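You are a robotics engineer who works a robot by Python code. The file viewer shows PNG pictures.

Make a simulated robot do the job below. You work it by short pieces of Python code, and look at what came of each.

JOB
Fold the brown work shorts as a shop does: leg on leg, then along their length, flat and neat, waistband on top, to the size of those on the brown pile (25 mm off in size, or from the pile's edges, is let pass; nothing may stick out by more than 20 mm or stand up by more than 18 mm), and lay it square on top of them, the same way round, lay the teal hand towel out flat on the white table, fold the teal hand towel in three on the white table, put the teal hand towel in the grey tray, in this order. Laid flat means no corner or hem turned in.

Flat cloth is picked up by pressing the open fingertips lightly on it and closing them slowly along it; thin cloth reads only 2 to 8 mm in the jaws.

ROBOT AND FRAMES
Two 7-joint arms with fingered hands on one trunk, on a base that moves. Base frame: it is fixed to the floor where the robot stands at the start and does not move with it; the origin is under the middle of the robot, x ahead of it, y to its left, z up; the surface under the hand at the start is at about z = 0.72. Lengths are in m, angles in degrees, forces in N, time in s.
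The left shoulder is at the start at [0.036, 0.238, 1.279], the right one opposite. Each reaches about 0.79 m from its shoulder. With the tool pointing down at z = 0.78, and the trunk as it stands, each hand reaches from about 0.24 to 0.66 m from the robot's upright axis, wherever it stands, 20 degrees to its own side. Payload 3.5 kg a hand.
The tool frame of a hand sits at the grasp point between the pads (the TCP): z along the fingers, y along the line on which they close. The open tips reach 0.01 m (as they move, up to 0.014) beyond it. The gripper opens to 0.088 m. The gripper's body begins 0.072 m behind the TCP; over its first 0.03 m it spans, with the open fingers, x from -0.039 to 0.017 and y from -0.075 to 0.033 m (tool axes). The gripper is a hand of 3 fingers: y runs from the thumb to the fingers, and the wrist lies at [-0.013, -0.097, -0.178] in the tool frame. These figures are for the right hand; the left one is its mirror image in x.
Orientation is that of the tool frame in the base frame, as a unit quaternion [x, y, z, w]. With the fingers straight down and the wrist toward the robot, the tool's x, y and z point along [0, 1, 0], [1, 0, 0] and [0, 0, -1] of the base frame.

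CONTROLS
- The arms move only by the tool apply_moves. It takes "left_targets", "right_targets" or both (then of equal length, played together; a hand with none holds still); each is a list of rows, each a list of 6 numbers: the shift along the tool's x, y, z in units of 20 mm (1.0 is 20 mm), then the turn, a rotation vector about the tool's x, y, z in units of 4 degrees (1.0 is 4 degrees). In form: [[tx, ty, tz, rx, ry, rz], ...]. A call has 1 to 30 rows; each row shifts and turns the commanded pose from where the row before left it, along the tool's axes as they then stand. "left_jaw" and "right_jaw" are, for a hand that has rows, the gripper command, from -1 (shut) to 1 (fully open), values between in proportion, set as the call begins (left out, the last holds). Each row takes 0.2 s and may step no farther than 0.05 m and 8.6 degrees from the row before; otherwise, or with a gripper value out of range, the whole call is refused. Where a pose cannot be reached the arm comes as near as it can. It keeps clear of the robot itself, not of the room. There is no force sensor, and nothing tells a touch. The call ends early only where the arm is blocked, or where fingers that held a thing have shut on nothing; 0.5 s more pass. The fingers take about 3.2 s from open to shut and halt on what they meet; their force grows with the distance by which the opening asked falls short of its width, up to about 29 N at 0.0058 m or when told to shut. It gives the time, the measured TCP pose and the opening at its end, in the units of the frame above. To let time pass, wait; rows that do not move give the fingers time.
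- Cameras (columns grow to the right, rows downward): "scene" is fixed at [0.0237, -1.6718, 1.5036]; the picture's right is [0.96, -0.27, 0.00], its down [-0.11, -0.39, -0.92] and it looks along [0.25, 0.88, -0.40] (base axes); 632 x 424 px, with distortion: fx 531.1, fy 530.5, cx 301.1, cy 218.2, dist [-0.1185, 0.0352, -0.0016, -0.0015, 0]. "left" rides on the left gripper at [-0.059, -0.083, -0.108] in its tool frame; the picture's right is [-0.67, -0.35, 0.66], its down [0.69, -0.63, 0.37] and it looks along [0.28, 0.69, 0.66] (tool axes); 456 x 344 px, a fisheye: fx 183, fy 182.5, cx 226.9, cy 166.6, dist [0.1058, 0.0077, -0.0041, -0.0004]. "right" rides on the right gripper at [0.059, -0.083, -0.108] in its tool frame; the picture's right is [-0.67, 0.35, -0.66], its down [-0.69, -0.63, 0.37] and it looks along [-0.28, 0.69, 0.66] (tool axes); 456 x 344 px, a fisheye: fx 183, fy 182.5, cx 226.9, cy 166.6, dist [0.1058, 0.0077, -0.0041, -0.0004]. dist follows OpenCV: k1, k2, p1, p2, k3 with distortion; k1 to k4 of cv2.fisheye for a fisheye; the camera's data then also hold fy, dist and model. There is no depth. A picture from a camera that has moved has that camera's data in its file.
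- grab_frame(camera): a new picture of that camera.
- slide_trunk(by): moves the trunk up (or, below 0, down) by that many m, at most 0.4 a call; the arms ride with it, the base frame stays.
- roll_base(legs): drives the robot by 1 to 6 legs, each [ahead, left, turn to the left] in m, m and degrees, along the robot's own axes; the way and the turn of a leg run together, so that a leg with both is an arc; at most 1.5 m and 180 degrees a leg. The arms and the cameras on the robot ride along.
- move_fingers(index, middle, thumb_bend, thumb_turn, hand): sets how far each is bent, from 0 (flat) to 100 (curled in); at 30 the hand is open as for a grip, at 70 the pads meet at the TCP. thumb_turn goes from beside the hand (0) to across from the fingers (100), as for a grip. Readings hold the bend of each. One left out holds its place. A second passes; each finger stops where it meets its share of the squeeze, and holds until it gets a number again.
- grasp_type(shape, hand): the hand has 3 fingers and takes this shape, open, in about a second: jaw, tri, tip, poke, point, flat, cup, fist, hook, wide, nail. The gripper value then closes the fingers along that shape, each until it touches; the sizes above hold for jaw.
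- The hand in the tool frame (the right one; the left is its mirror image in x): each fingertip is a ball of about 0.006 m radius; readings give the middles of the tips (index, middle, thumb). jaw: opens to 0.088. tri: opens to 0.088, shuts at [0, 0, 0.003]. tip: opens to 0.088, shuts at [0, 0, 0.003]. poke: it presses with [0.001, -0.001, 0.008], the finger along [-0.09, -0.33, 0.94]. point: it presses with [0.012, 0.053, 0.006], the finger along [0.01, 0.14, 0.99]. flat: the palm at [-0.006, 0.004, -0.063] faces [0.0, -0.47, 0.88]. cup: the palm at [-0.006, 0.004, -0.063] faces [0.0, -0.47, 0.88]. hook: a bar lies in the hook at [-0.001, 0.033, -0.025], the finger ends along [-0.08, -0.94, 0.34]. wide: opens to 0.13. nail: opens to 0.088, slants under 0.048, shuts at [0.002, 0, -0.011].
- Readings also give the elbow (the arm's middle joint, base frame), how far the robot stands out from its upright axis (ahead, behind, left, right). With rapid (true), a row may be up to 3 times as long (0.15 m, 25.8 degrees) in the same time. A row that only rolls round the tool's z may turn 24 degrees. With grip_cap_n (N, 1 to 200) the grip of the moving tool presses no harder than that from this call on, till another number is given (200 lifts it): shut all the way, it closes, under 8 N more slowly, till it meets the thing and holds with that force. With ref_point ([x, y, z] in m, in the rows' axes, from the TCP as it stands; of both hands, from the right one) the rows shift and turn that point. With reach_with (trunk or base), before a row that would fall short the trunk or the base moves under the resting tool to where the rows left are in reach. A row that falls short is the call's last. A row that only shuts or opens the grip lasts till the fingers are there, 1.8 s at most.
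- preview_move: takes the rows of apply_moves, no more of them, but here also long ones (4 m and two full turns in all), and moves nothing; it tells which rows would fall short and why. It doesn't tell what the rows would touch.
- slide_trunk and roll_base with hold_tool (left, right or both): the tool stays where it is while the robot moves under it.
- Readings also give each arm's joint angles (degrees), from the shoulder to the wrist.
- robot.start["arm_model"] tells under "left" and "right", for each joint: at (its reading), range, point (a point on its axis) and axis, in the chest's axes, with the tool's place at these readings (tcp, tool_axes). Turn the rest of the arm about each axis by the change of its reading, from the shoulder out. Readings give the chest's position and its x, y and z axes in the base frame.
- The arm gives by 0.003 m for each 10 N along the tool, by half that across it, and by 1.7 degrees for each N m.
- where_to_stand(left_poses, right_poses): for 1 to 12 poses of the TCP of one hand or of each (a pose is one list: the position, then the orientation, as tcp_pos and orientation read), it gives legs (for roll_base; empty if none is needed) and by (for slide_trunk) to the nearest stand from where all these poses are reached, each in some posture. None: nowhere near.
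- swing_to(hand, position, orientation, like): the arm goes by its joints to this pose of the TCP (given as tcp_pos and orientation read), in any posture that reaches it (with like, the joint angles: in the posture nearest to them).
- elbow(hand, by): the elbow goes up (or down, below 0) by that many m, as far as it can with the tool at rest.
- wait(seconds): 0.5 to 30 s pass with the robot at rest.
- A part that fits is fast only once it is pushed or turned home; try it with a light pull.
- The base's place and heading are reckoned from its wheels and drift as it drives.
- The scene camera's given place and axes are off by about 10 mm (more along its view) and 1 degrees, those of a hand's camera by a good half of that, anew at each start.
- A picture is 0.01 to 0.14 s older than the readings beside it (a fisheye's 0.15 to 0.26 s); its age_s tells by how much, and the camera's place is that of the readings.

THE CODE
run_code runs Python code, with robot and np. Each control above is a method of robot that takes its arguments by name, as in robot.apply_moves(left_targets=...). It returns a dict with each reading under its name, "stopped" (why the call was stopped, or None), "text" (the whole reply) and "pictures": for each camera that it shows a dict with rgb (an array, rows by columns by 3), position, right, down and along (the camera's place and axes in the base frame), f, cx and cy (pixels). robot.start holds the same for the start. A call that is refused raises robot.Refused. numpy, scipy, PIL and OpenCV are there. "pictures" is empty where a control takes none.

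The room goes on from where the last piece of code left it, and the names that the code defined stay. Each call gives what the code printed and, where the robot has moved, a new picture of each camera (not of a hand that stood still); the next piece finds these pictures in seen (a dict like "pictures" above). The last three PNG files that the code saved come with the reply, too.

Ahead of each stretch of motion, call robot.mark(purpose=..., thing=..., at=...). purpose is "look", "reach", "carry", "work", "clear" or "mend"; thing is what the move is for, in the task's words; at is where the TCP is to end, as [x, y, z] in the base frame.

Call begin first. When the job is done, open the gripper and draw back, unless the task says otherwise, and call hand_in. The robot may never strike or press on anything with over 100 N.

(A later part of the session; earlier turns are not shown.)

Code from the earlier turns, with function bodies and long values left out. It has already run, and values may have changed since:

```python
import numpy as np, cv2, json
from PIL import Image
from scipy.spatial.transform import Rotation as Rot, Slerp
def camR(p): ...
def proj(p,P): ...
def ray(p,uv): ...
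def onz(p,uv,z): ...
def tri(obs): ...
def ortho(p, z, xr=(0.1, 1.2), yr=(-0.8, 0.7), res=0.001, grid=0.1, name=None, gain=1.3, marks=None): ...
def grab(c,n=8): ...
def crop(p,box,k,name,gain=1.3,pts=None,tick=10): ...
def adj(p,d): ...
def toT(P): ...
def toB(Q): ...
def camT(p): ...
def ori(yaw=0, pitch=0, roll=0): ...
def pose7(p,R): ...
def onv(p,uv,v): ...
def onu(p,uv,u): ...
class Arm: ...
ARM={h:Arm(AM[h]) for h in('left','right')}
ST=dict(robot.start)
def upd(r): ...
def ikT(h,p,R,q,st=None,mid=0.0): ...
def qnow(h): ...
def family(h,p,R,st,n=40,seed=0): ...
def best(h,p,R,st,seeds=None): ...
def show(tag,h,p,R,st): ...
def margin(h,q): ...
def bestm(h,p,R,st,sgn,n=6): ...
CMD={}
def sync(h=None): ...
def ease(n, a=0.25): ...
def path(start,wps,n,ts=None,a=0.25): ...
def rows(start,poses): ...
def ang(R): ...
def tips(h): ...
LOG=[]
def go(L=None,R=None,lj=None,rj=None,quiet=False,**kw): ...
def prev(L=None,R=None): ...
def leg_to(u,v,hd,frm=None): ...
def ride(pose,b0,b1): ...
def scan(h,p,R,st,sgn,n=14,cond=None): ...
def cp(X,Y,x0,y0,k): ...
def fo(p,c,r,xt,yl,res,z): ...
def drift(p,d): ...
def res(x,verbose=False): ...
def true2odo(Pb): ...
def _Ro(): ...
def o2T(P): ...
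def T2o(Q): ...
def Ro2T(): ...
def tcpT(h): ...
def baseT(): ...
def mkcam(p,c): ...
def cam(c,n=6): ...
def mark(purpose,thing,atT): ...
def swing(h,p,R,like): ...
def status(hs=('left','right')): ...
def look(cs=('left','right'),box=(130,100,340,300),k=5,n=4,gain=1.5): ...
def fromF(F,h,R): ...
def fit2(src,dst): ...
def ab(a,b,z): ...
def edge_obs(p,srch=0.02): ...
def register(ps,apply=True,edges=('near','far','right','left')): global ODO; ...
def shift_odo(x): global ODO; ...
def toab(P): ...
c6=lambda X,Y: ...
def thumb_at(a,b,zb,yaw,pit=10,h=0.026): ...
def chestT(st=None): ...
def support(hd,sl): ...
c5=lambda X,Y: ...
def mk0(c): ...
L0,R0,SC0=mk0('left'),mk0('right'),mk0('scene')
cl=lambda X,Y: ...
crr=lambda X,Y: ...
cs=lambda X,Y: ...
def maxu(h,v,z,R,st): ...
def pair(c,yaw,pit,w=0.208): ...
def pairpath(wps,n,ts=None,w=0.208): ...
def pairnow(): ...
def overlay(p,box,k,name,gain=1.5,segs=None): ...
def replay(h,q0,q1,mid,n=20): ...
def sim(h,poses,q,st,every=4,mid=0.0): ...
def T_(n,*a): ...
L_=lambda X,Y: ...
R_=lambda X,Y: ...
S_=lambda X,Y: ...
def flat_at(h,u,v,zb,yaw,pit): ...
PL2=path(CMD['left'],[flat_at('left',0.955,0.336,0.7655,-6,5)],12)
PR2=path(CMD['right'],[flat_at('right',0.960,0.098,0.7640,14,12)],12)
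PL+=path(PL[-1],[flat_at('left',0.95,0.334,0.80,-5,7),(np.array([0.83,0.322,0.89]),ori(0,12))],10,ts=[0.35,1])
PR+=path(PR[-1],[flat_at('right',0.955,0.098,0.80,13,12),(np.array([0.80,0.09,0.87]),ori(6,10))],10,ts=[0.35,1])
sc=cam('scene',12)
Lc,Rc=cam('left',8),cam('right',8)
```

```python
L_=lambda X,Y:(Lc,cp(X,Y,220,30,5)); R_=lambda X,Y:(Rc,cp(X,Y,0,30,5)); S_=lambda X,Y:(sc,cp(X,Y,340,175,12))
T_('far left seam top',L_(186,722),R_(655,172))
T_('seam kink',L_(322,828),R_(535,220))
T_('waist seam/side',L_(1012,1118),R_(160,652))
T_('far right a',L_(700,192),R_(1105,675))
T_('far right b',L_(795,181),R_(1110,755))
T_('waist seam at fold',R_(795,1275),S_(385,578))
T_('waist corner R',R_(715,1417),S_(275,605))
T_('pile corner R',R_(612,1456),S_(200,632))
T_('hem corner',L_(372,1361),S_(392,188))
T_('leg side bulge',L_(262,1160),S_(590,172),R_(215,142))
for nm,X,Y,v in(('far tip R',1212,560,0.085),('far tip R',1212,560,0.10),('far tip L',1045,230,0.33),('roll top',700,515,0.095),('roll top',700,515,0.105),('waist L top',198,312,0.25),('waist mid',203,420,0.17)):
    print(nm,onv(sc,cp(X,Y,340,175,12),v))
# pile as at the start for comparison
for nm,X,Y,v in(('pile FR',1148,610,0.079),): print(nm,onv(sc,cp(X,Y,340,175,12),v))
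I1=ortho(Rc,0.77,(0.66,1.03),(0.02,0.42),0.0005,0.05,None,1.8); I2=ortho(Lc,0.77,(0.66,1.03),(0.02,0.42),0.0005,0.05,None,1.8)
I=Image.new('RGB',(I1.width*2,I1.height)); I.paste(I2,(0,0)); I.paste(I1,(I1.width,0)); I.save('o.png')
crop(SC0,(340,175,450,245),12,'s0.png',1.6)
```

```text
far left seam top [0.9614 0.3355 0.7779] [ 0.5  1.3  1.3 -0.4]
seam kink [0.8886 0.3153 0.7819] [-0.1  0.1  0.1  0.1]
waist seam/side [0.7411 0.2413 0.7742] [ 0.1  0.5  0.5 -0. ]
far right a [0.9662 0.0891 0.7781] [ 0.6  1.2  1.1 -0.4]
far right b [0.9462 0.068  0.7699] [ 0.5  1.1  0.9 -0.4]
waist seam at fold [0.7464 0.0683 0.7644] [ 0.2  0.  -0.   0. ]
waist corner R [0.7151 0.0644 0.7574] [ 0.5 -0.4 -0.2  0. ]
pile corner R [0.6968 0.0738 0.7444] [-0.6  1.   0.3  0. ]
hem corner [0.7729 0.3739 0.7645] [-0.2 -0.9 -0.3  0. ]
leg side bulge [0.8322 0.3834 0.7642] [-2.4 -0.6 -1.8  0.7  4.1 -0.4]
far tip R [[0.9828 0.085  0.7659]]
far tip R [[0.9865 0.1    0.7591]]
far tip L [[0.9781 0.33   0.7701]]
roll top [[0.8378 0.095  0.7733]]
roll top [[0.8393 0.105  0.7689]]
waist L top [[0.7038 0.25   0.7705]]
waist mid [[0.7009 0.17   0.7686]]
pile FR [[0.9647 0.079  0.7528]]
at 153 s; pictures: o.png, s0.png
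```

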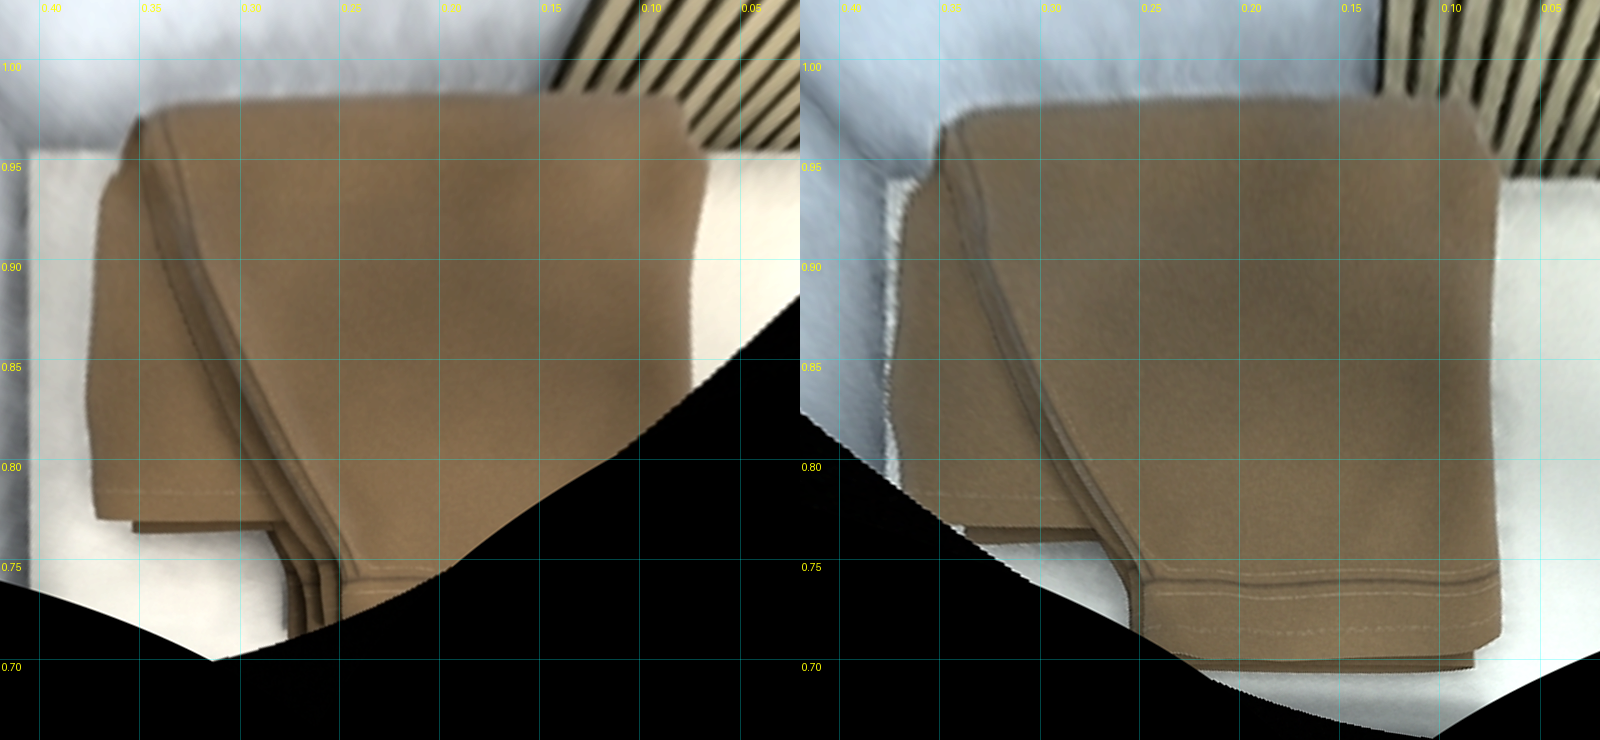

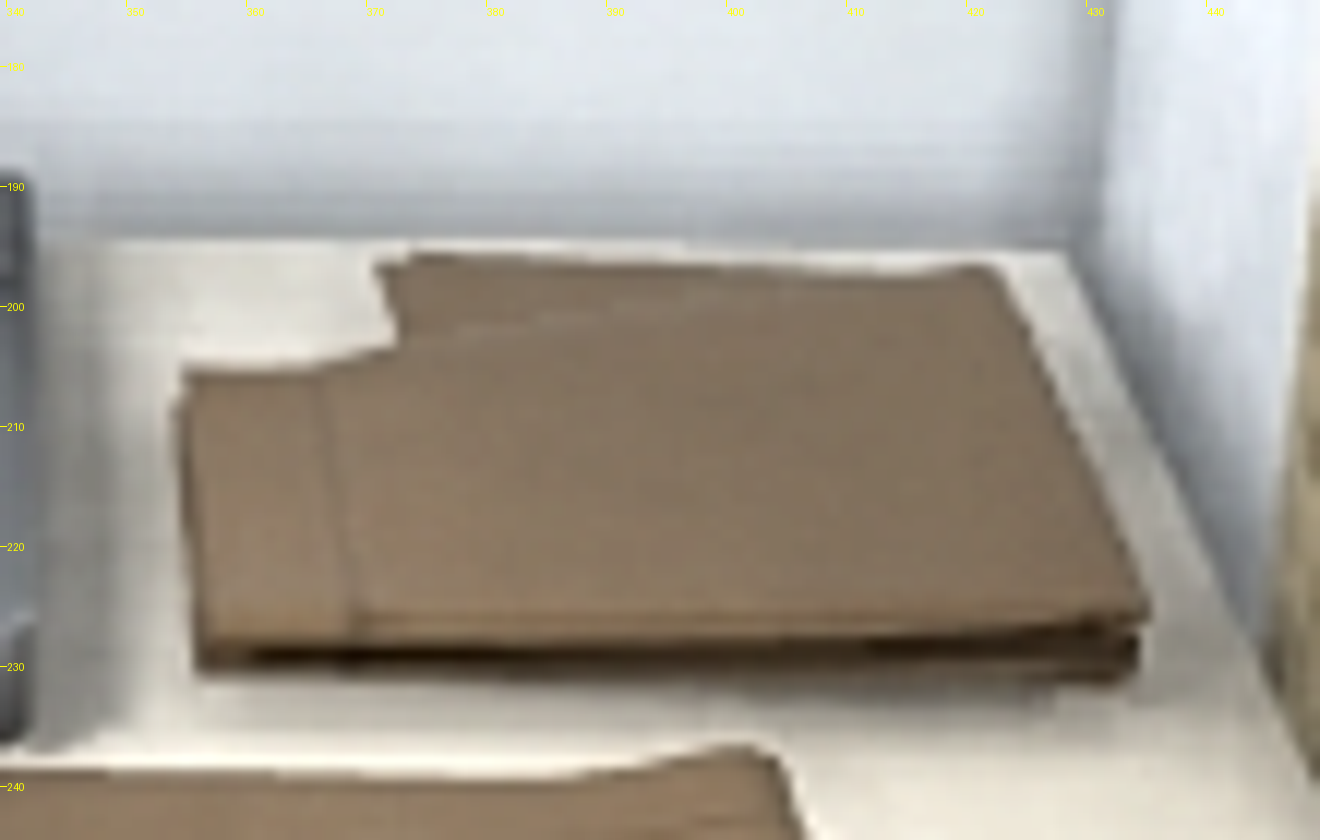

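```python
SCt=cam('scene',16)
crop(SCt,(130,100,255,190),11,'t.png',1.25)
crop(SC0,(130,100,255,190),11,'t0.png',1.25)
print(SCt['position'])
```

```text
[ 0.5741 -1.5616  1.5062]
at 153 s; pictures: t.png, t0.png
```

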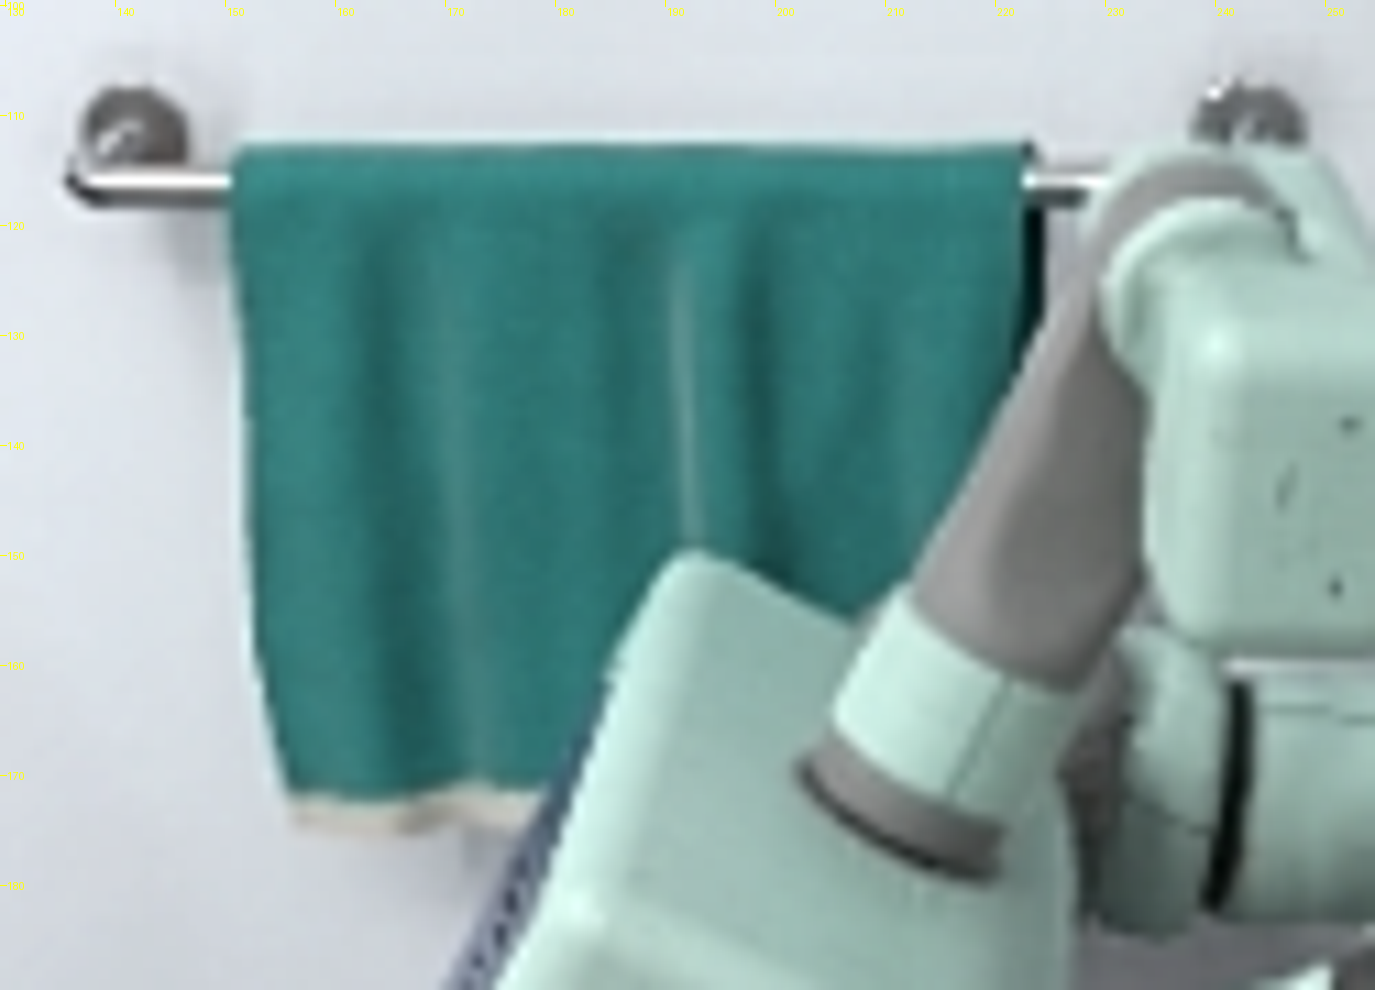

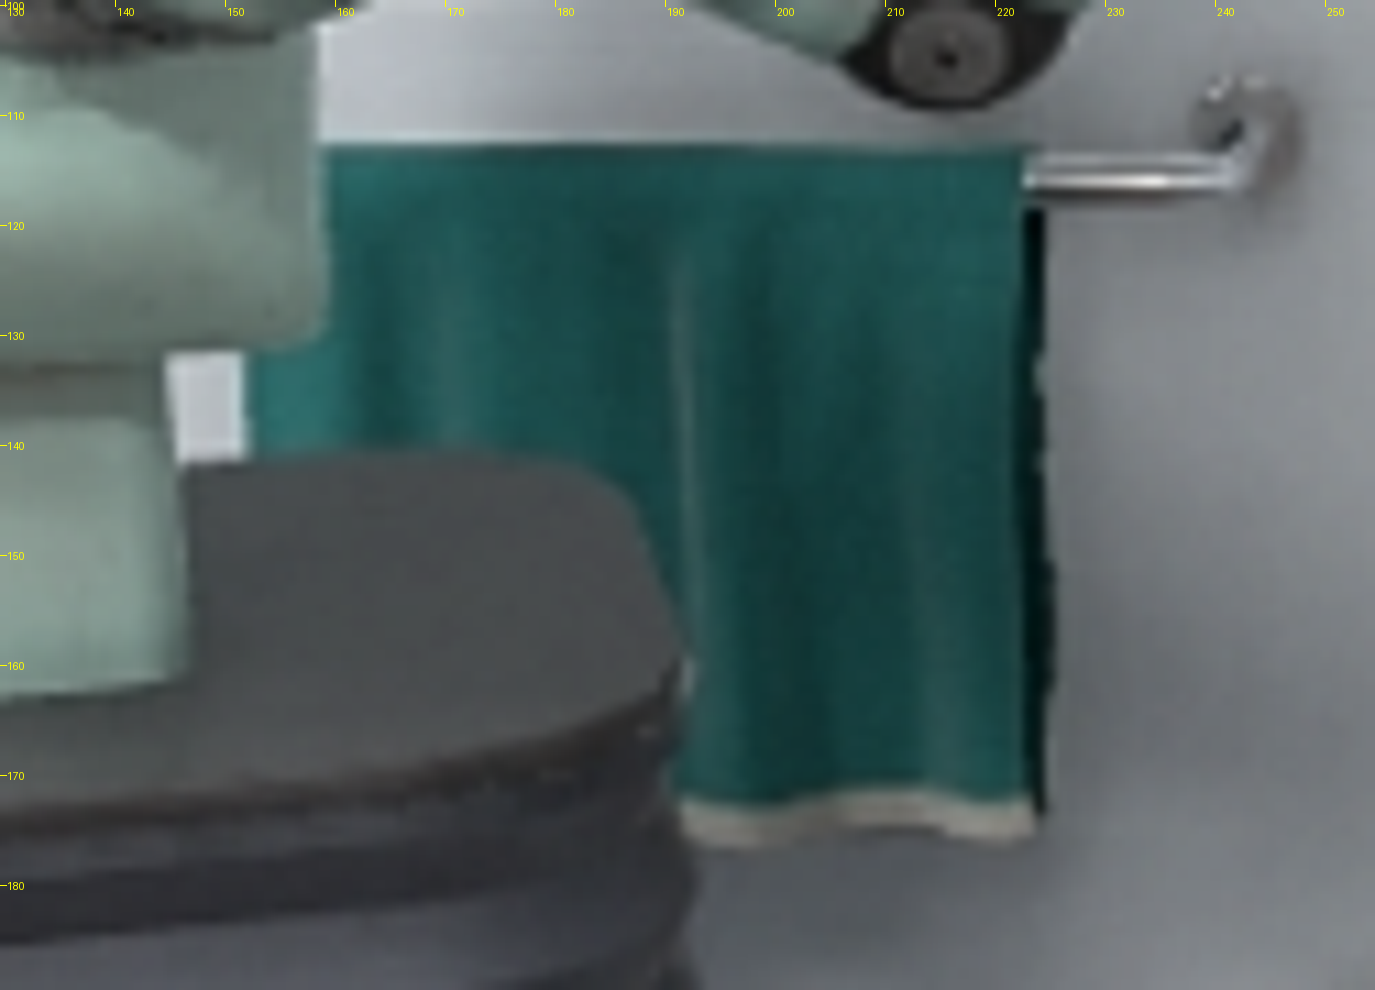

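```python
S_=lambda X,Y:cp(X,Y,130,100,11)
for nm,X,Y in(('top L',232,150),('top R',1025,148),('bot L',297,828),('bot R',1033,838),('edge L mid',250,600),('hem top L',288,793)):
    print(nm,onv(SCt,S_(X,Y),0.35),onv(SCt,S_(X,Y),0.37))
def side(h,hd,rho,tau,sig=0):
    # side grip: fingers point inward, thumb toward the robot; rho turns the cloth's exit from up to ahead
    s=1 if h=='right' else -1
    R0=np.array([[0,1,0],[0,0,s],[s,0,0]],float)   # columns x,y,z in the robot's axes
    R=Rot.from_euler('y',rho,degrees=True).as_matrix()@R0@Rot.from_euler('y',s*sig,degrees=True).as_matrix()@Rot.from_euler('x',-tau,degrees=True).as_matrix()
    return Rot.from_euler('z',hd,degrees=True).as_matrix()@R
for h in('left','right'): print(np.linalg.det(side(h,0,0,0)),'\n',np.round(side(h,0,0,20),2),'\n',np.round(side(h,0,90,45,20),2))
print(chestT(), chestT((0.0368,0.019,7.85,-0.343)))
print([ (np.round(r['chest position'],3).tolist(),r['trunk travel left (down, up)']) for r in (robot.start,LOG[0],LOG[12],LOG[-1])])
```

```text
top L [[-0.0596  0.35    1.0698]] [[-0.0662  0.37    1.0653]]
top R [[0.2112 0.35   1.07  ]] [[0.2074 0.37   1.0654]]
bot L [[-0.0633  0.35    0.8275]] [[-0.0699  0.37    0.8204]]
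bot R [[0.1995 0.35   0.826 ]] [[0.1956 0.37   0.8188]]
edge L mid [[-0.0708  0.35    0.9114]] [[-0.0775  0.37    0.9051]]
hem top L [[-0.0651  0.35    0.8405]] [[-0.0717  0.37    0.8336]]
1.0 
 [[ 0.    0.94  0.34]
 [ 0.    0.34 -0.94]
 [-1.    0.    0.  ]] 
 [[-0.94 -0.24  0.24]
 [-0.34  0.66 -0.66]
 [-0.   -0.71 -0.71]]
1.0 
 [[ 0.    0.94  0.34]
 [ 0.   -0.34  0.94]
 [ 1.    0.    0.  ]] 
 [[ 0.94 -0.24  0.24]
 [-0.34 -0.66  0.66]
 [ 0.   -0.71 -0.71]]
(array([0.1659, 0.0385, 0.8857]), array([[ 0.8497, -0.1338,  0.5099],
       [ 0.1146,  0.991 ,  0.0691],
       [-0.5145, -0.0003,  0.8575]])) (array([0.1306, 0.0299, 0.9043]), array([[ 0.9101, -0.1366,  0.3913],
       [ 0.1255,  0.9906,  0.0539],
       [-0.395 ,  0.    ,  0.9187]]))
[([-0.017, -0.001, 1.272], [-0.347, 0.108]), ([-0.039, -0.148, 1.272], [-0.347, 0.108]), ([-0.003, -0.228, 1.063], [-0.146, 0.308]), ([0.169, -0.019, 0.886], [-0.002, 0.453])]
at 153 s; pictures: none, as the robot has not moved
```

```python
def chestT(st=None):
    if st is None: return o2T(ST['chest position']), Ro2T()@np.array(ST['chest axes']).T
    Rz=Rot.from_euler('z',st[2],degrees=True).as_matrix(); s=st[3]; pit=np.radians(2-31.6*s+152*s*s if s<0 else 2)
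    return np.array([st[0],st[1],0])+Rz@np.array([-0.028+0.31*np.sin(pit),-0.002,0.9625+st[3]+0.31*np.cos(pit)]), Rz@Rot.from_euler('y',pit).as_matrix()
print(chestT((0.0368,0.019,7.85,-0.345))[0],chestT()[0])
def inrob(st,p): return np.array([st[0],st[1],0])+Rot.from_euler('z',st[2],degrees=True).apply(p)
SL=-0.09; S4=(0.055,-0.22,90,SL); S5=(0.085,-0.21,0,SL); b=baseT(); B0=(b[0],b[1],b[2],SL)
WR={'right':np.array([-0.013,-0.097,-0.178]),'left':np.array([0.013,-0.097,-0.178])}
def sim2(h,P,q,st,every=6,tag=''):
    for i,(p,R) in enumerate(P):
        s_=st[i] if isinstance(st,list) else st
        q,ep,er,J=ikT(h,p,R,q,s_)
        if i%every==every-1 or i==len(P)-1: print(tag,h[0],i,np.round(p,3),'e%.3f/%.0f'%(ep,er),'m%d'%margin(h,q).min(),np.round(np.degrees(q)).astype(int),'elb',np.round(J[3],2),'wr',np.round(p+R@WR[h],2))
    return q
for h,s in(('left',1),('right',-1)):
    # trunk up with the hand riding (approx: straight up as far as it can)
    q=qnow(h); c,Rc_=chestT(B0); p,R=ARM[h].fk(q)[:2]; P0=(c+Rc_@p,Rc_@R); print('if the hand swings with the chest',P0[0],ang(P0[1]))
    pre=(inrob(B0,[0.42,s*0.19,0.93]),side(h,B0[2],0,35))
    q=sim2(h,path(P0,[pre],18),q,B0,9,'retract')
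    P1=ride(pre,B0,S4); uc=0.07-s*0.112
    G=(np.array([uc,0.352,0.85]),side(h,90,0,22))
    q=sim2(h,path(P1,[(G[0]+[-s*0.05,-0.01,0],G[1]),G],12),q,S4,6,'grasp')
    up=path(G,[(np.array([uc,0.25,0.95]),side(h,90,5,28)),(np.array([uc,0.22,1.2]),side(h,90,10,35)),(np.array([uc,0.22,1.5]),side(h,90,10,40))],24)
    q=sim2(h,up,q,S4,8,'lift')
    P2=ride(up[-1],S4,S5); vc=-0.2+s*0.115
    lay=path(P2,[(np.array([0.835,vc,1.2]),side(h,0,35,45,10)),(np.array([0.6,vc,0.97]),side(h,0,60,45,10)),(np.array([0.37,vc,0.74]),side(h,0,80,45,10))],30,ts=[0.33,0.66,1])
    q=sim2(h,lay,q,S5,5,'lay')
    fo=path(lay[-1],[(np.array([0.43,vc+s*0.03,0.83]),Slerp([0,1],Rot.from_matrix([lay[-1][1],ori(0,1)]))(0.4).as_matrix()),(np.array([0.515,vc,0.73]),ori(0,1)),(np.array([0.66,vc,0.86]),ori(0,1)),(np.array([0.79,vc,0.735]),ori(0,1))],24,ts=[.25,.5,.75,1])
    q=sim2(h,fo,q,S5,6,'fold')
```

```text
[0.1675 0.035  0.8832] [0.1659 0.0385 0.8857]
if the hand swings with the chest [0.6362 0.2952 1.479 ] [ 0.9 36.6  3.2]
retract l 8 [0.532 0.28  1.204] e0.000/0 m13 [  50    3   22  130   58 -118   73] elb [0.28 0.28 0.98] wr [0.34 0.34 1.25]
retract l 17 [0.427 0.265 0.93 ] e0.000/0 m1 [-11 -21  20 123  84 -58  28] elb [0.01 0.16 0.9 ] wr [0.23 0.33 0.92]
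grasp l 5 [-0.117  0.309  0.863] e0.000/0 m12 [ 11 -11  25  89  94 -55  13] elb [-0.14 -0.13  0.88] wr [-0.23  0.14  0.85]
grasp l 11 [-0.042  0.352  0.85 ] e0.000/0 m9 [ 21 -13  24  75  93 -51   4] elb [-0.12 -0.08  0.9 ] wr [-0.17  0.2   0.84]
lift l 7 [-0.042  0.241  0.988] e0.000/0 m1 [ -3 -21   4 127  52 -59  57] elb [-0.08 -0.19  0.9 ] wr [-0.15  0.07  0.99]
lift l 15 [-0.042  0.22   1.296] e0.004/0 m1 [  68  -21   16  142   52 -154  137] elb [-0.03  0.06  1.05] wr [-0.13  0.04  1.31]
lift l 23 [-0.042  0.22   1.5  ] e0.000/0 m2 [ 117  -17   40  113   38 -162  136] elb [0.01 0.07 1.26] wr [-0.12  0.03  1.52]
lay l 4 [ 0.656 -0.103  1.418] e0.000/0 m18 [  93   -5   27  101   37 -134  132] elb [ 0.43 -0.09  1.18] wr [ 0.47 -0.03  1.46]
lay l 9 [ 0.828 -0.086  1.238] e0.000/0 m28 [ 81   6  19  66  28 -94 126] elb [ 0.44 -0.02  1.13] wr [ 0.65 -0.03  1.32]
lay l 14 [ 0.742 -0.085  1.077] e0.000/0 m14 [  60   -8   22   91   30 -116  133] elb [ 0.38 -0.06  1.02] wr [ 0.59 -0.03  1.21]
lay l 19 [ 0.56  -0.085  0.931] e0.000/0 m1 [  25  -21    9  122   38 -138  141] elb [ 0.23 -0.09  0.92] wr [ 0.45 -0.03  1.09]
lay l 24 [ 0.425 -0.085  0.795] e0.000/0 m7 [  -9  -15   -7  128   34 -121  137] elb [ 0.08 -0.05  0.89] wr [ 0.35 -0.03  0.98]
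lay l 29 [ 0.37  -0.085  0.74 ] e0.000/0 m13 [ -19  -10  -12  125   31 -110  135] elb [ 0.03 -0.03  0.9 ] wr [ 0.31 -0.03  0.93]
fold l 5 [ 0.409 -0.058  0.822] e0.000/0 m10 [  -6   -8   -9  134   40 -135  123] elb [ 0.09 -0.02  0.88] wr [ 0.35 -0.02  1.01]
fold l 11 [ 0.515 -0.085  0.73 ] e0.000/0 m39 [ 20  28 -45 105  22 -84  81] elb [0.23 0.15 0.92] wr [ 0.41 -0.07  0.91]
fold l 17 [ 0.702 -0.085  0.848] e0.000/0 m46 [ 50  23 -35  77  43 -84  66] elb [0.37 0.09 1.  ] wr [ 0.6  -0.07  1.02]
fold l 23 [ 0.79  -0.085  0.735] e0.032/1 m4 [  71    6 -101    7   97  -28   37] elb [ 0.41 -0.03  1.04] wr [ 0.69 -0.07  0.91]
if the hand swings with the chest [0.6201 0.0657 1.436 ] [ 6.4 34.8  0.7]
retract r 8 [ 0.549 -0.023  1.183] e0.000/0 m1 [109  77 -93 138  43 -77 170] elb [ 0.34 -0.39  1.31] wr [ 0.38 -0.12  1.24]
retract r 17 [ 0.479 -0.112  0.93 ] e0.000/0 m1 [-12  35 -18 123 -48 -12 170] elb [ 0.07 -0.39  0.93] wr [ 0.31 -0.23  0.92]
grasp r 5 [0.24  0.309 0.862] e0.000/0 m12 [  8  22 -11  88 -58  18 160] elb [ 0.4  -0.14  0.9 ] wr [0.36 0.14 0.85]
grasp r 11 [0.182 0.352 0.85 ] e0.000/0 m18 [ 18  15 -12  75 -59  23 154] elb [ 0.36 -0.08  0.9 ] wr [0.31 0.2  0.84]
lift r 7 [0.182 0.241 0.988] e0.000/0 m1 [ 13  50 -35 129 -14 -39 170] elb [ 0.51 -0.11  0.98] wr [0.29 0.07 0.99]
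lift r 15 [0.182 0.22  1.296] e0.007/1 m1 [  63    9    9  142   83 -156  170] elb [0.29 0.1  1.04] wr [0.27 0.04 1.31]
lift r 23 [0.182 0.22  1.5  ] e0.021/5 m1 [  98   14   15  113   83 -162  170] elb [0.26 0.14 1.23] wr [0.26 0.03 1.52]
lay r 4 [ 0.656 -0.329  1.418] e0.000/0 m17 [  87   16    8  101   62 -134  155] elb [ 0.45 -0.44  1.17] wr [ 0.47 -0.4   1.46]
lay r 9 [ 0.828 -0.316  1.238] e0.000/0 m31 [ 80  16  -2  65  42 -91 141] elb [ 0.45 -0.45  1.14] wr [ 0.65 -0.37  1.32]
lay r 14 [ 0.742 -0.315  1.077] e0.000/0 m17 [  57    8   -1   89   48 -115  154] elb [ 0.39 -0.44  1.01] wr [ 0.59 -0.37  1.21]
lay r 19 [ 0.56  -0.315  0.931] e0.000/0 m6 [  24   -4   -6  121   54 -141  166] elb [ 0.25 -0.41  0.9 ] wr [ 0.45 -0.37  1.09]
lay r 24 [ 0.425 -0.315  0.795] e0.000/0 m9 [  -4    4  -21  127   44 -122  162] elb [ 0.1  -0.46  0.88] wr [ 0.35 -0.37  0.98]
lay r 29 [ 0.37  -0.315  0.74 ] e0.000/0 m12 [ -12    9  -26  124   39 -110  160] elb [ 0.06 -0.49  0.89] wr [ 0.31 -0.37  0.93]
fold r 5 [ 0.409 -0.342  0.822] e0.000/0 m10 [   0   10  -22  133   54 -138  150] elb [ 0.12 -0.49  0.88] wr [ 0.35 -0.38  1.01]
fold r 11 [ 0.515 -0.315  0.73 ] e0.000/0 m40 [ 31  33 -60 104  27 -86  97] elb [ 0.28 -0.58  0.95] wr [ 0.41 -0.33  0.91]
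fold r 17 [ 0.702 -0.315  0.848] e0.000/0 m50 [ 57  28 -50  75  49 -80  76] elb [ 0.39 -0.52  1.03] wr [ 0.6  -0.33  1.02]
fold r 23 [ 0.79  -0.315  0.735] e0.036/1 m5 [  72    4 -108    8  100  -28   42] elb [ 0.4  -0.39  1.04] wr [ 0.69 -0.33  0.91]
at 153 s; pictures: none, as the robot has not moved
```

```python
SL=-0.12; S4=(0.06,-0.28,90,SL); S5=(0.0,-0.21,0,SL); B0=(b[0],b[1],b[2],SL)
def seqs(h):
    s=1 if h=='left' else -1; uc=0.068-s*0.112; vc=-0.2+s*0.112
    G=(np.array([uc,0.352,0.85]),side(h,90,0,15))
    pre=(np.array([0.06-s*0.19,0.22,0.88]),side(h,90,0,20))
    A=path(pre,[(G[0]+[-s*0.05,-0.005,0],G[1]),G],12)
    up=path(G,[(np.array([uc,0.27,0.95]),side(h,90,0,18)),(np.array([uc,0.24,1.2]),side(h,90,0,22)),(np.array([uc,0.18,1.49]),side(h,90,-15,28))],24)
    P2=ride(up[-1],S4,S5)
    lay=path(P2,[(np.array([0.825,vc,1.2]),side(h,0,25,45,10)),(np.array([0.59,vc,0.97]),side(h,0,55,45,10)),(np.array([0.36,vc,0.74]),side(h,0,75,45,10))],30,ts=[0.33,0.66,1])
    fo=path(lay[-1],[(np.array([0.46,vc+s*0.03,0.83]),Slerp([0,1],Rot.from_matrix([lay[-1][1],ori(0,1)]))(0.4).as_matrix()),(np.array([0.675,vc,0.73]),ori(0,1)),(np.array([0.54,vc,0.86]),ori(0,5)),(np.array([0.41,vc,0.735]),ori(0,10))],24,ts=[.25,.5,.75,1])
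    return pre,A,up,lay,fo
h='left'; pre,A,up,lay,fo=seqs(h)
for q2 in(-5,10,25,40):
    q=np.radians([10,q2,10,100,90,-50,20]); q,ep,er,J=ikT(h,*pre,q,S4)
    print('--- start',np.round(np.degrees(q)),ep,np.round(J[3],2))
    q=sim2(h,A,q,S4,12,'grasp'); q=sim2(h,up,q,S4,8,'lift'); q=sim2(h,lay,q,S5,10,'lay'); q=sim2(h,fo,q,S5,12,'fold')
```

```text
--- start [  6.   3.  15. 102.  97. -54.  29.] 0.0001298689091670928 [-0.2  -0.21  0.84]
grasp l 11 [-0.044  0.352  0.85 ] e0.000/0 m22 [ 33   0  17  63 101 -51   8] elb [-0.17 -0.07  0.88] wr [-0.19  0.21  0.84]
lift l 7 [-0.044  0.259  1.013] e0.000/0 m21 [ 19  -2   8 116  65 -59  66] elb [-0.17 -0.14  0.85] wr [-0.18  0.11  1.  ]
lift l 15 [-0.044  0.22   1.316] e0.000/0 m14 [  63    8   14  130   61 -107  124] elb [-0.17  0.05  1.  ] wr [-0.17  0.06  1.29]
lift l 23 [-0.044  0.18   1.49 ] e0.000/0 m26 [  92   16   15  118   62 -117  133] elb [-0.16  0.1   1.16] wr [-0.16  0.02  1.43]
lay l 9 [ 0.816 -0.089  1.238] e0.000/0 m37 [ 91  15   9  42  27 -60 115] elb [0.38 0.01 1.15] wr [ 0.63 -0.03  1.28]
lay l 19 [ 0.55  -0.088  0.931] e0.000/0 m5 [  38  -17   14  112   35 -130  138] elb [ 0.21 -0.07  0.9 ] wr [ 0.43 -0.03  1.08]
lay l 29 [ 0.36  -0.088  0.74 ] e0.000/0 m6 [  -7  -16   -5  122   29 -113  131] elb [ 0.01 -0.06  0.86] wr [ 0.29 -0.03  0.92]
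fold l 11 [ 0.675 -0.088  0.73 ] e0.000/0 m35 [ 59  13 -34  40  32 -55  50] elb [0.32 0.03 0.98] wr [ 0.57 -0.07  0.91]
fold l 23 [ 0.41  -0.088  0.735] e0.000/0 m26 [ 13  28 -44 117   9 -85  81] elb [0.1  0.15 0.87] wr [ 0.28 -0.08  0.89]
--- start [  5.   7.  11. 102.  99. -49.  28.] 3.548779608846743e-05 [-0.22 -0.21  0.85]
grasp l 11 [-0.044  0.352  0.85 ] e0.000/0 m25 [ 33   2  13  63 104 -48   8] elb [-0.18 -0.07  0.88] wr [-0.19  0.21  0.84]
lift l 7 [-0.044  0.259  1.013] e0.000/0 m25 [ 19   3   4 116  63 -54  69] elb [-0.19 -0.14  0.85] wr [-0.18  0.11  1.  ]
lift l 15 [-0.044  0.22   1.316] e0.000/0 m14 [  62   12   11  130   61 -104  126] elb [-0.19  0.05  1.  ] wr [-0.17  0.06  1.29]
lift l 23 [-0.044  0.18   1.49 ] e0.000/0 m26 [  91   20   12  117   63 -115  135] elb [-0.18  0.1   1.16] wr [-0.16  0.02  1.43]
lay l 9 [ 0.816 -0.089  1.238] e0.000/0 m38 [ 90  16   6  42  29 -59 117] elb [0.38 0.01 1.15] wr [ 0.63 -0.03  1.28]
lay l 19 [ 0.55  -0.088  0.931] e0.000/0 m8 [  37  -14   11  112   38 -131  142] elb [ 0.21 -0.06  0.9 ] wr [ 0.43 -0.03  1.08]
lay l 29 [ 0.36  -0.088  0.74 ] e0.000/0 m10 [  -6  -12   -7  123   32 -114  136] elb [ 0.01 -0.04  0.85] wr [ 0.29 -0.03  0.92]
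fold l 11 [ 0.675 -0.088  0.73 ] e0.000/0 m36 [ 59  13 -36  40  33 -54  51] elb [0.32 0.03 0.98] wr [ 0.57 -0.07  0.91]
fold l 23 [ 0.41  -0.088  0.735] e0.000/0 m26 [ 14  30 -46 117  10 -86  84] elb [0.11 0.16 0.88] wr [ 0.28 -0.08  0.89]
--- start [  4.  11.   7. 102. 100. -44.  27.] 1.0262811680603202e-05 [-0.24 -0.22  0.85]
grasp l 11 [-0.044  0.352  0.85 ] e0.000/0 m27 [ 32   4   9  63 107 -45   7] elb [-0.19 -0.07  0.88] wr [-0.19  0.21  0.84]
lift l 7 [-0.044  0.259  1.013] e0.000/0 m28 [ 19   7   2 116  62 -51  72] elb [-0.21 -0.14  0.86] wr [-0.18  0.11  1.  ]
lift l 15 [-0.044  0.22   1.316] e0.000/0 m14 [  62   15   10  130   61 -102  128] elb [-0.21  0.05  1.  ] wr [-0.17  0.06  1.29]
lift l 23 [-0.044  0.18   1.49 ] e0.000/0 m26 [  91   22   10  117   64 -113  137] elb [-0.2   0.1   1.16] wr [-0.16  0.02  1.43]
lay l 9 [ 0.816 -0.089  1.238] e0.000/0 m39 [ 90  17   4  42  31 -59 118] elb [0.38 0.01 1.15] wr [ 0.63 -0.03  1.28]
lay l 19 [ 0.55  -0.088  0.931] e0.000/0 m11 [  37  -11    9  112   41 -131  146] elb [ 0.21 -0.05  0.9 ] wr [ 0.43 -0.03  1.08]
lay l 29 [ 0.36  -0.088  0.74 ] e0.000/0 m14 [  -6   -9   -9  123   34 -115  140] elb [ 0.01 -0.02  0.85] wr [ 0.29 -0.03  0.92]
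fold l 11 [ 0.675 -0.088  0.73 ] e0.000/0 m36 [ 60  14 -38  40  35 -54  52] elb [0.32 0.03 0.98] wr [ 0.57 -0.07  0.91]
fold l 23 [ 0.41  -0.088  0.735] e0.000/0 m26 [ 16  31 -47 117  11 -87  87] elb [0.12 0.16 0.88] wr [ 0.28 -0.08  0.89]
--- start [  4.  15.   4. 102. 102. -39.  25.] 5.818404721544355e-06 [-0.26 -0.22  0.85]
grasp l 11 [-0.044  0.352  0.85 ] e0.000/0 m29 [ 32   6   5  63 110 -43   5] elb [-0.2  -0.07  0.88] wr [-0.19  0.21  0.84]
lift l 7 [-0.044  0.259  1.013] e0.000/0 m28 [ 19  11  -1 116  60 -47  75] elb [-0.23 -0.14  0.86] wr [-0.18  0.11  1.  ]
lift l 15 [-0.044  0.22   1.316] e0.000/0 m14 [  61   18    8  130   61 -100  130] elb [-0.22  0.05  1.  ] wr [-0.17  0.06  1.29]
lift l 23 [-0.044  0.18   1.49 ] e0.000/0 m26 [  90   25    9  117   64 -111  138] elb [-0.21  0.09  1.16] wr [-0.16  0.02  1.43]
lay l 9 [ 0.816 -0.089  1.238] e0.000/0 m39 [ 90  17   2  42  32 -59 119] elb [0.38 0.02 1.15] wr [ 0.63 -0.03  1.28]
lay l 19 [ 0.55  -0.088  0.931] e0.000/0 m14 [  36   -8    7  112   44 -132  149] elb [ 0.22 -0.03  0.89] wr [ 0.43 -0.03  1.08]
lay l 29 [ 0.36  -0.088  0.74 ] e0.000/0 m17 [  -5   -5  -11  123   37 -115  144] elb [ 0.01 -0.    0.85] wr [ 0.29 -0.03  0.92]
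fold l 11 [ 0.675 -0.088  0.73 ] e0.000/0 m37 [ 60  14 -40  40  36 -54  53] elb [0.32 0.03 0.98] wr [ 0.57 -0.07  0.91]
fold l 23 [ 0.41  -0.088  0.735] e0.000/0 m26 [ 17  32 -49 117  12 -87  89] elb [0.13 0.17 0.88] wr [ 0.28 -0.08  0.89]
at 153 s; pictures: none, as the robot has not moved
```

```python
mark('reach','teal hand towel',[0.18,0.352,0.85])
r=upd(robot.slide_trunk(by=0.225)); print(r['text'][:300]); sync(); status()
print(chestT(),chestT((b[0],b[1],b[2],-0.12))[0])
sc=cam('scene',12); crop(sc,(340,175,450,245),12,'s.png',1.6)
Lc,Rc=cam('left',8),cam('right',8)
I1=ortho(Rc,0.77,(0.38,1.03),(-0.02,0.45),0.0007,0.05,None,1.7); I2=ortho(Lc,0.77,(0.38,1.03),(-0.02,0.45),0.0007,0.05,None,1.7)
I=Image.new('RGB',(I1.width*2,I1.height)); I.paste(I2,(0,0)); I.paste(I1,(I1.width,0)); I.save('o.png')
```

```text
time: 156.2
left_tcp_pos: [0.8372, 0.051, 1.2485]
left_orientation: [0.799, 0.573, 0.117, 0.143]
left_finger_gap: 0.0
left_shape: flat
left_bend: [0.0, 0.0, 32.0, 0.0]
left_fingertips: [[-0.0104, 0.0804, -0.0198], [0.0094, 0.0891, -0.0162], [-0.0335, 0.0469, -0.0392]]
left_joint angles: [105.2, 24.9
left tcp [0.7785 0.315  1.2485] [-0.1 21.2  1.3] err mm [0. 0. 0.] gap 0.0 bend [0.0, 0.0, 32.0, 0.0] 
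    q [105.2, 24.9, -0.2, 28.5, 43.0, -79.6, 20.6] elb [0.369 0.308 1.239]
right tcp [0.7926 0.0903 1.1241] [ 5.5 11.9 -0.1] err mm [0. 0. 0.] gap 0.0 bend [0.0, 1.0, 32.0, 0.0] 
    q [110.5, 8.5, -45.1, 11.1, 62.0, -70.4, 49.9] elb [ 0.405 -0.064  1.227]
t 156.2 base [0.0369 0.0191 7.8512] chest z 1.1489 trunk [-0.227, 0.228] out [0.86, 0.26, 0.31, 0.31]
(array([0.0552, 0.0238, 1.1489]), array([[ 0.9807, -0.1338,  0.143 ],
       [ 0.1324,  0.991 ,  0.0197],
       [-0.1443, -0.0004,  0.9895]])) [0.052  0.0191 1.1495]
at 156 s; pictures: scene, right, left, s.png, o.png
```

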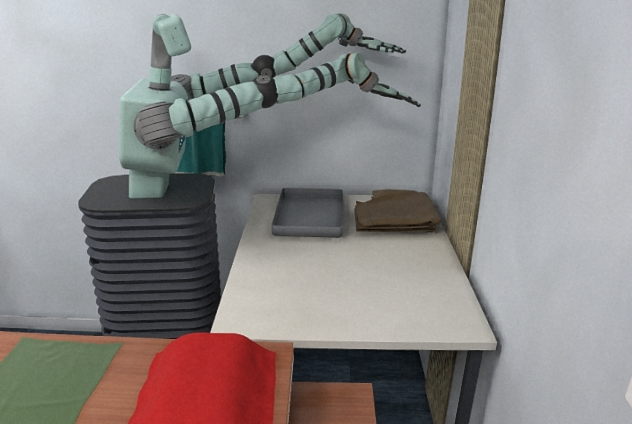

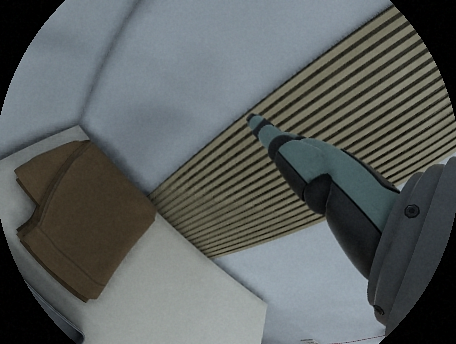

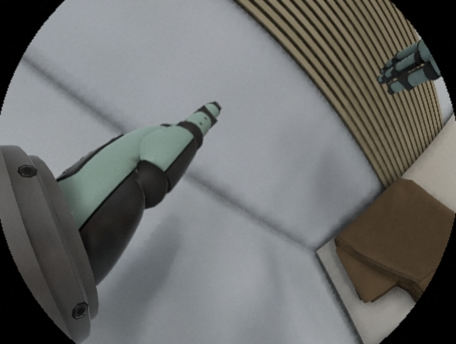

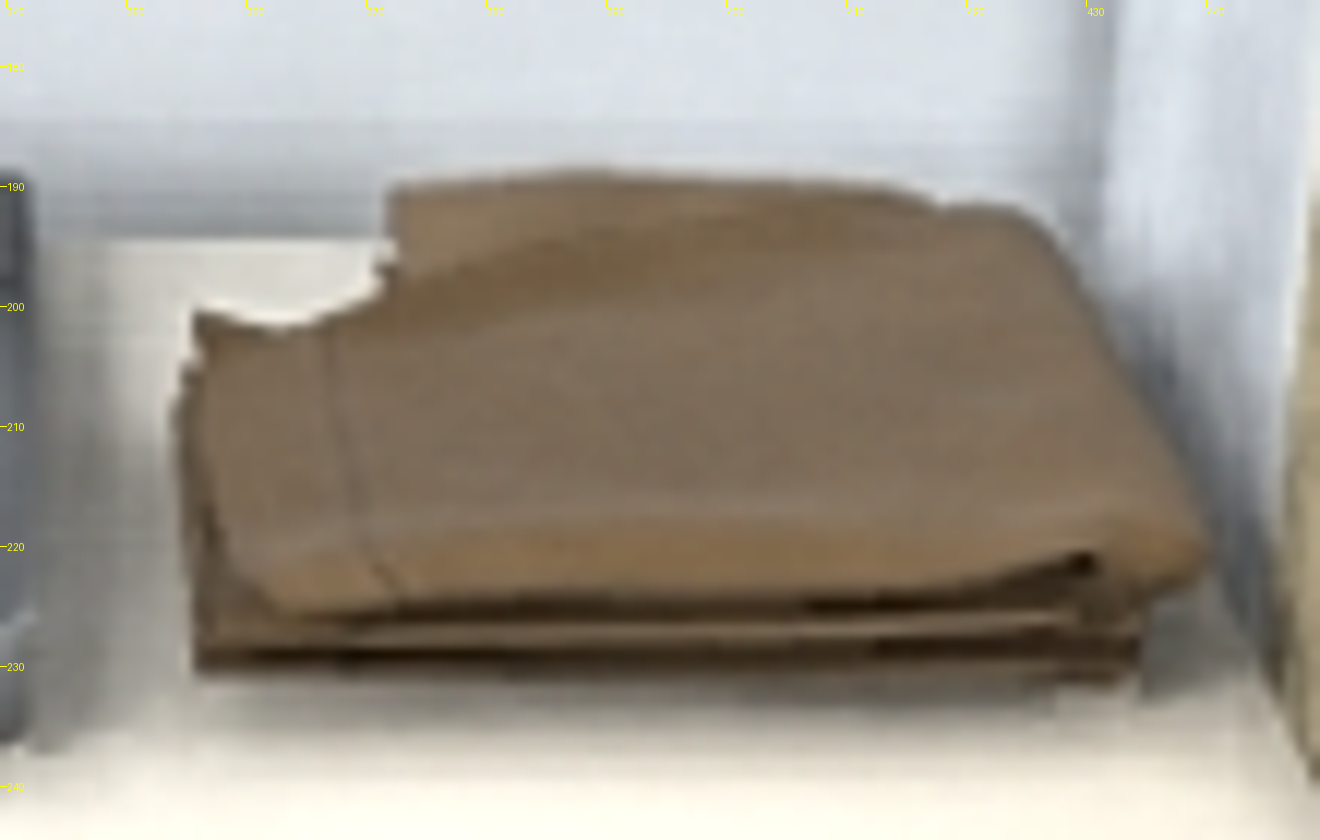

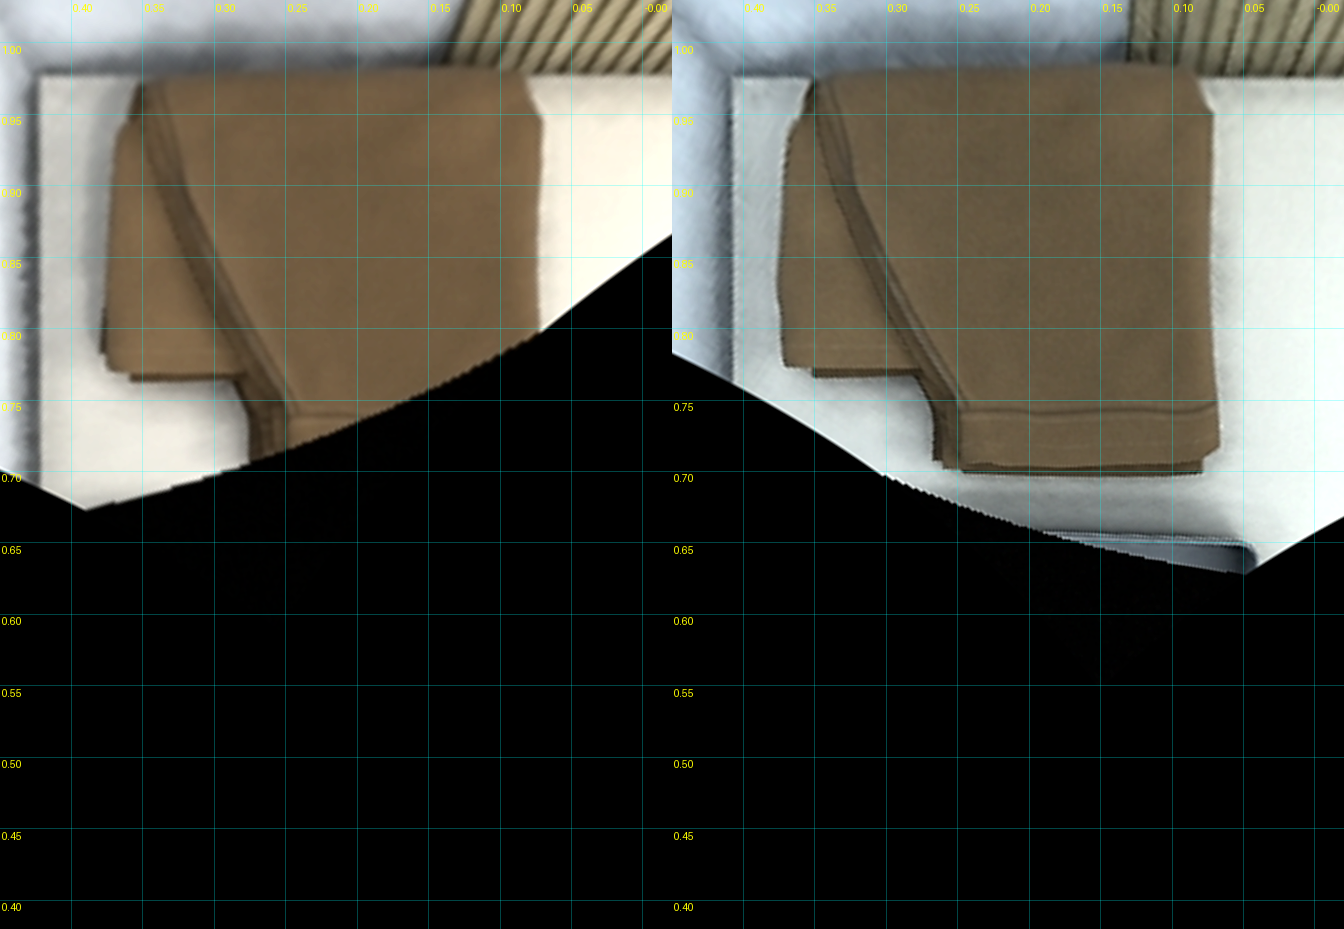

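```python
b=baseT(); B0=(b[0],b[1],b[2],SL); RET={}
for h,s in(('left',1),('right',-1)):
    ret=(inrob(B0,[0.50,s*0.17,1.0]),ori(b[2]-s*10,25))
    RET[h]=path(CMD[h],[ret],14)
    q=sim2(h,RET[h],qnow(h),None,4,'ret')
    pre,A,up,lay,fo=seqs(h)
    P1=ride(ret,B0,S4)
    q=sim2(h,path(P1,[pre],14),q,S4,4,'pre')
    q=sim2(h,A,q,S4,12,'grasp'); q=sim2(h,up,q,S4,8,'lift'); q=sim2(h,lay,q,S5,10,'lay')
```

```text
ret l 3 [0.719 0.302 1.193] e0.000/0 m44 [  82   21    4   71   48 -102   36] elb [0.37 0.33 1.11] wr [0.56 0.31 1.32]
ret l 7 [0.619 0.28  1.101] e0.000/0 m35 [  57   15    5  108   52 -117   47] elb [0.32 0.33 0.98] wr [0.46 0.3  1.23]
ret l 11 [0.526 0.26  1.016] e0.000/0 m12 [  34   11   -1  132   47 -115   48] elb [0.22 0.33 0.89] wr [0.36 0.28 1.14]
ret l 13 [0.509 0.256 1.   ] e0.000/0 m9 [  30   11   -3  135   44 -113   47] elb [0.2  0.33 0.88] wr [0.35 0.27 1.12]
pre l 3 [-0.114  0.22   0.973] e0.000/0 m12 [ 22   9   5 131  51 -96  46] elb [-0.22 -0.12  0.86] wr [-0.19  0.07  1.08]
pre l 7 [-0.122  0.22   0.929] e0.000/0 m23 [ 12   3  15 121  67 -74  41] elb [-0.2  -0.18  0.85] wr [-0.25  0.07  0.99]
pre l 11 [-0.129  0.22   0.888] e0.000/0 m20 [  8  -2  20 106  91 -63  32] elb [-0.18 -0.2   0.84] wr [-0.26  0.07  0.89]
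pre l 13 [-0.13  0.22  0.88] e0.000/0 m19 [  8  -3  21 102  96 -62  30] elb [-0.17 -0.2   0.84] wr [-0.26  0.07  0.87]
grasp l 11 [-0.044  0.352  0.85 ] e0.000/0 m19 [ 34  -4  23  64  97 -55   9] elb [-0.15 -0.07  0.89] wr [-0.19  0.21  0.84]
lift l 7 [-0.044  0.259  1.013] e0.000/0 m14 [ 21  -9  13 116  66 -65  62] elb [-0.13 -0.14  0.86] wr [-0.18  0.11  1.  ]
lift l 15 [-0.044  0.22   1.316] e0.000/0 m13 [  65    3   17  130   60 -110  120] elb [-0.14  0.05  1.  ] wr [-0.17  0.06  1.29]
lift l 23 [-0.044  0.18   1.49 ] e0.000/0 m26 [  93   11   18  118   60 -120  130] elb [-0.14  0.09  1.16] wr [-0.16  0.02  1.43]
lay l 9 [ 0.816 -0.089  1.238] e0.000/0 m36 [ 91  13  13  42  25 -60 114] elb [0.38 0.   1.15] wr [ 0.63 -0.03  1.28]
lay l 19 [ 0.55  -0.088  0.931] e0.000/0 m1 [  39  -21   18  112   30 -128  133] elb [ 0.21 -0.09  0.91] wr [ 0.43 -0.03  1.08]
lay l 29 [ 0.36  -0.088  0.74 ] e0.000/0 m6 [  -7  -17   -5  122   29 -113  131] elb [ 0.01 -0.06  0.86] wr [ 0.29 -0.03  0.92]
ret r 3 [0.74  0.052 1.097] e0.000/0 m52 [ 88  29 -44  69  62 -93  76] elb [ 0.45 -0.2   1.14] wr [0.6  0.02 1.24]
ret r 7 [ 0.652 -0.011  1.051] e0.000/0 m36 [ 70  46 -42 108  61 -98  87] elb [ 0.42 -0.31  1.08] wr [ 0.51 -0.06  1.19]
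ret r 11 [ 0.57  -0.07   1.008] e0.000/0 m11 [ 51  60 -38 132  52 -91  91] elb [ 0.35 -0.4   1.06] wr [ 0.42 -0.13  1.13]
ret r 13 [ 0.555 -0.081  1.   ] e0.000/0 m8 [ 47  63 -37 136  49 -89  91] elb [ 0.34 -0.41  1.06] wr [ 0.4  -0.14  1.12]
pre r 3 [0.234 0.22  0.973] e0.000/0 m11 [ 34  64 -31 132  40 -66  94] elb [ 0.55 -0.09  1.03] wr [0.31 0.07 1.08]
pre r 7 [0.242 0.22  0.929] e0.000/0 m22 [ 16  57 -23 121  31 -28  96] elb [ 0.54 -0.16  0.98] wr [0.37 0.07 0.99]
pre r 11 [0.249 0.22  0.888] e0.000/0 m38 [ 10  49 -26 106  31   5  95] elb [ 0.52 -0.18  0.94] wr [0.38 0.07 0.89]
pre r 13 [0.25 0.22 0.88] e0.000/0 m41 [ 10  48 -28 103  31  11  96] elb [ 0.51 -0.18  0.93] wr [0.38 0.07 0.87]
grasp r 11 [0.18  0.352 0.85 ] e0.000/0 m59 [ 43  37 -51  64  25  26 105] elb [ 0.44 -0.03  0.95] wr [0.33 0.21 0.84]
lift r 7 [0.18  0.259 1.013] e0.000/0 m28 [ 22  39 -19 116  37 -24 109] elb [ 0.47 -0.12  0.92] wr [0.32 0.11 1.  ]
lift r 15 [0.18  0.22  1.316] e0.000/0 m14 [ 59  48  -4 130  60 -77 145] elb [0.48 0.02 1.06] wr [0.3  0.06 1.29]
lift r 23 [0.18 0.18 1.49] e0.000/0 m22 [ 88  52  -6 117  69 -88 150] elb [0.45 0.05 1.2 ] wr [0.29 0.02 1.43]
lay r 9 [ 0.816 -0.313  1.238] e0.000/0 m38 [ 93  24 -23  40  45 -54 131] elb [ 0.38 -0.46  1.17] wr [ 0.63 -0.37  1.28]
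lay r 19 [ 0.55  -0.312  0.931] e0.000/0 m1 [  38   10  -10  111   58 -129  170] elb [ 0.24 -0.47  0.9 ] wr [ 0.43 -0.37  1.08]
lay r 29 [ 0.36  -0.312  0.74 ] e0.000/0 m5 [   2   13  -26  122   45 -113  167] elb [ 0.05 -0.5   0.85] wr [ 0.29 -0.37  0.92]
at 156 s; pictures: none, as the robot has not moved
```

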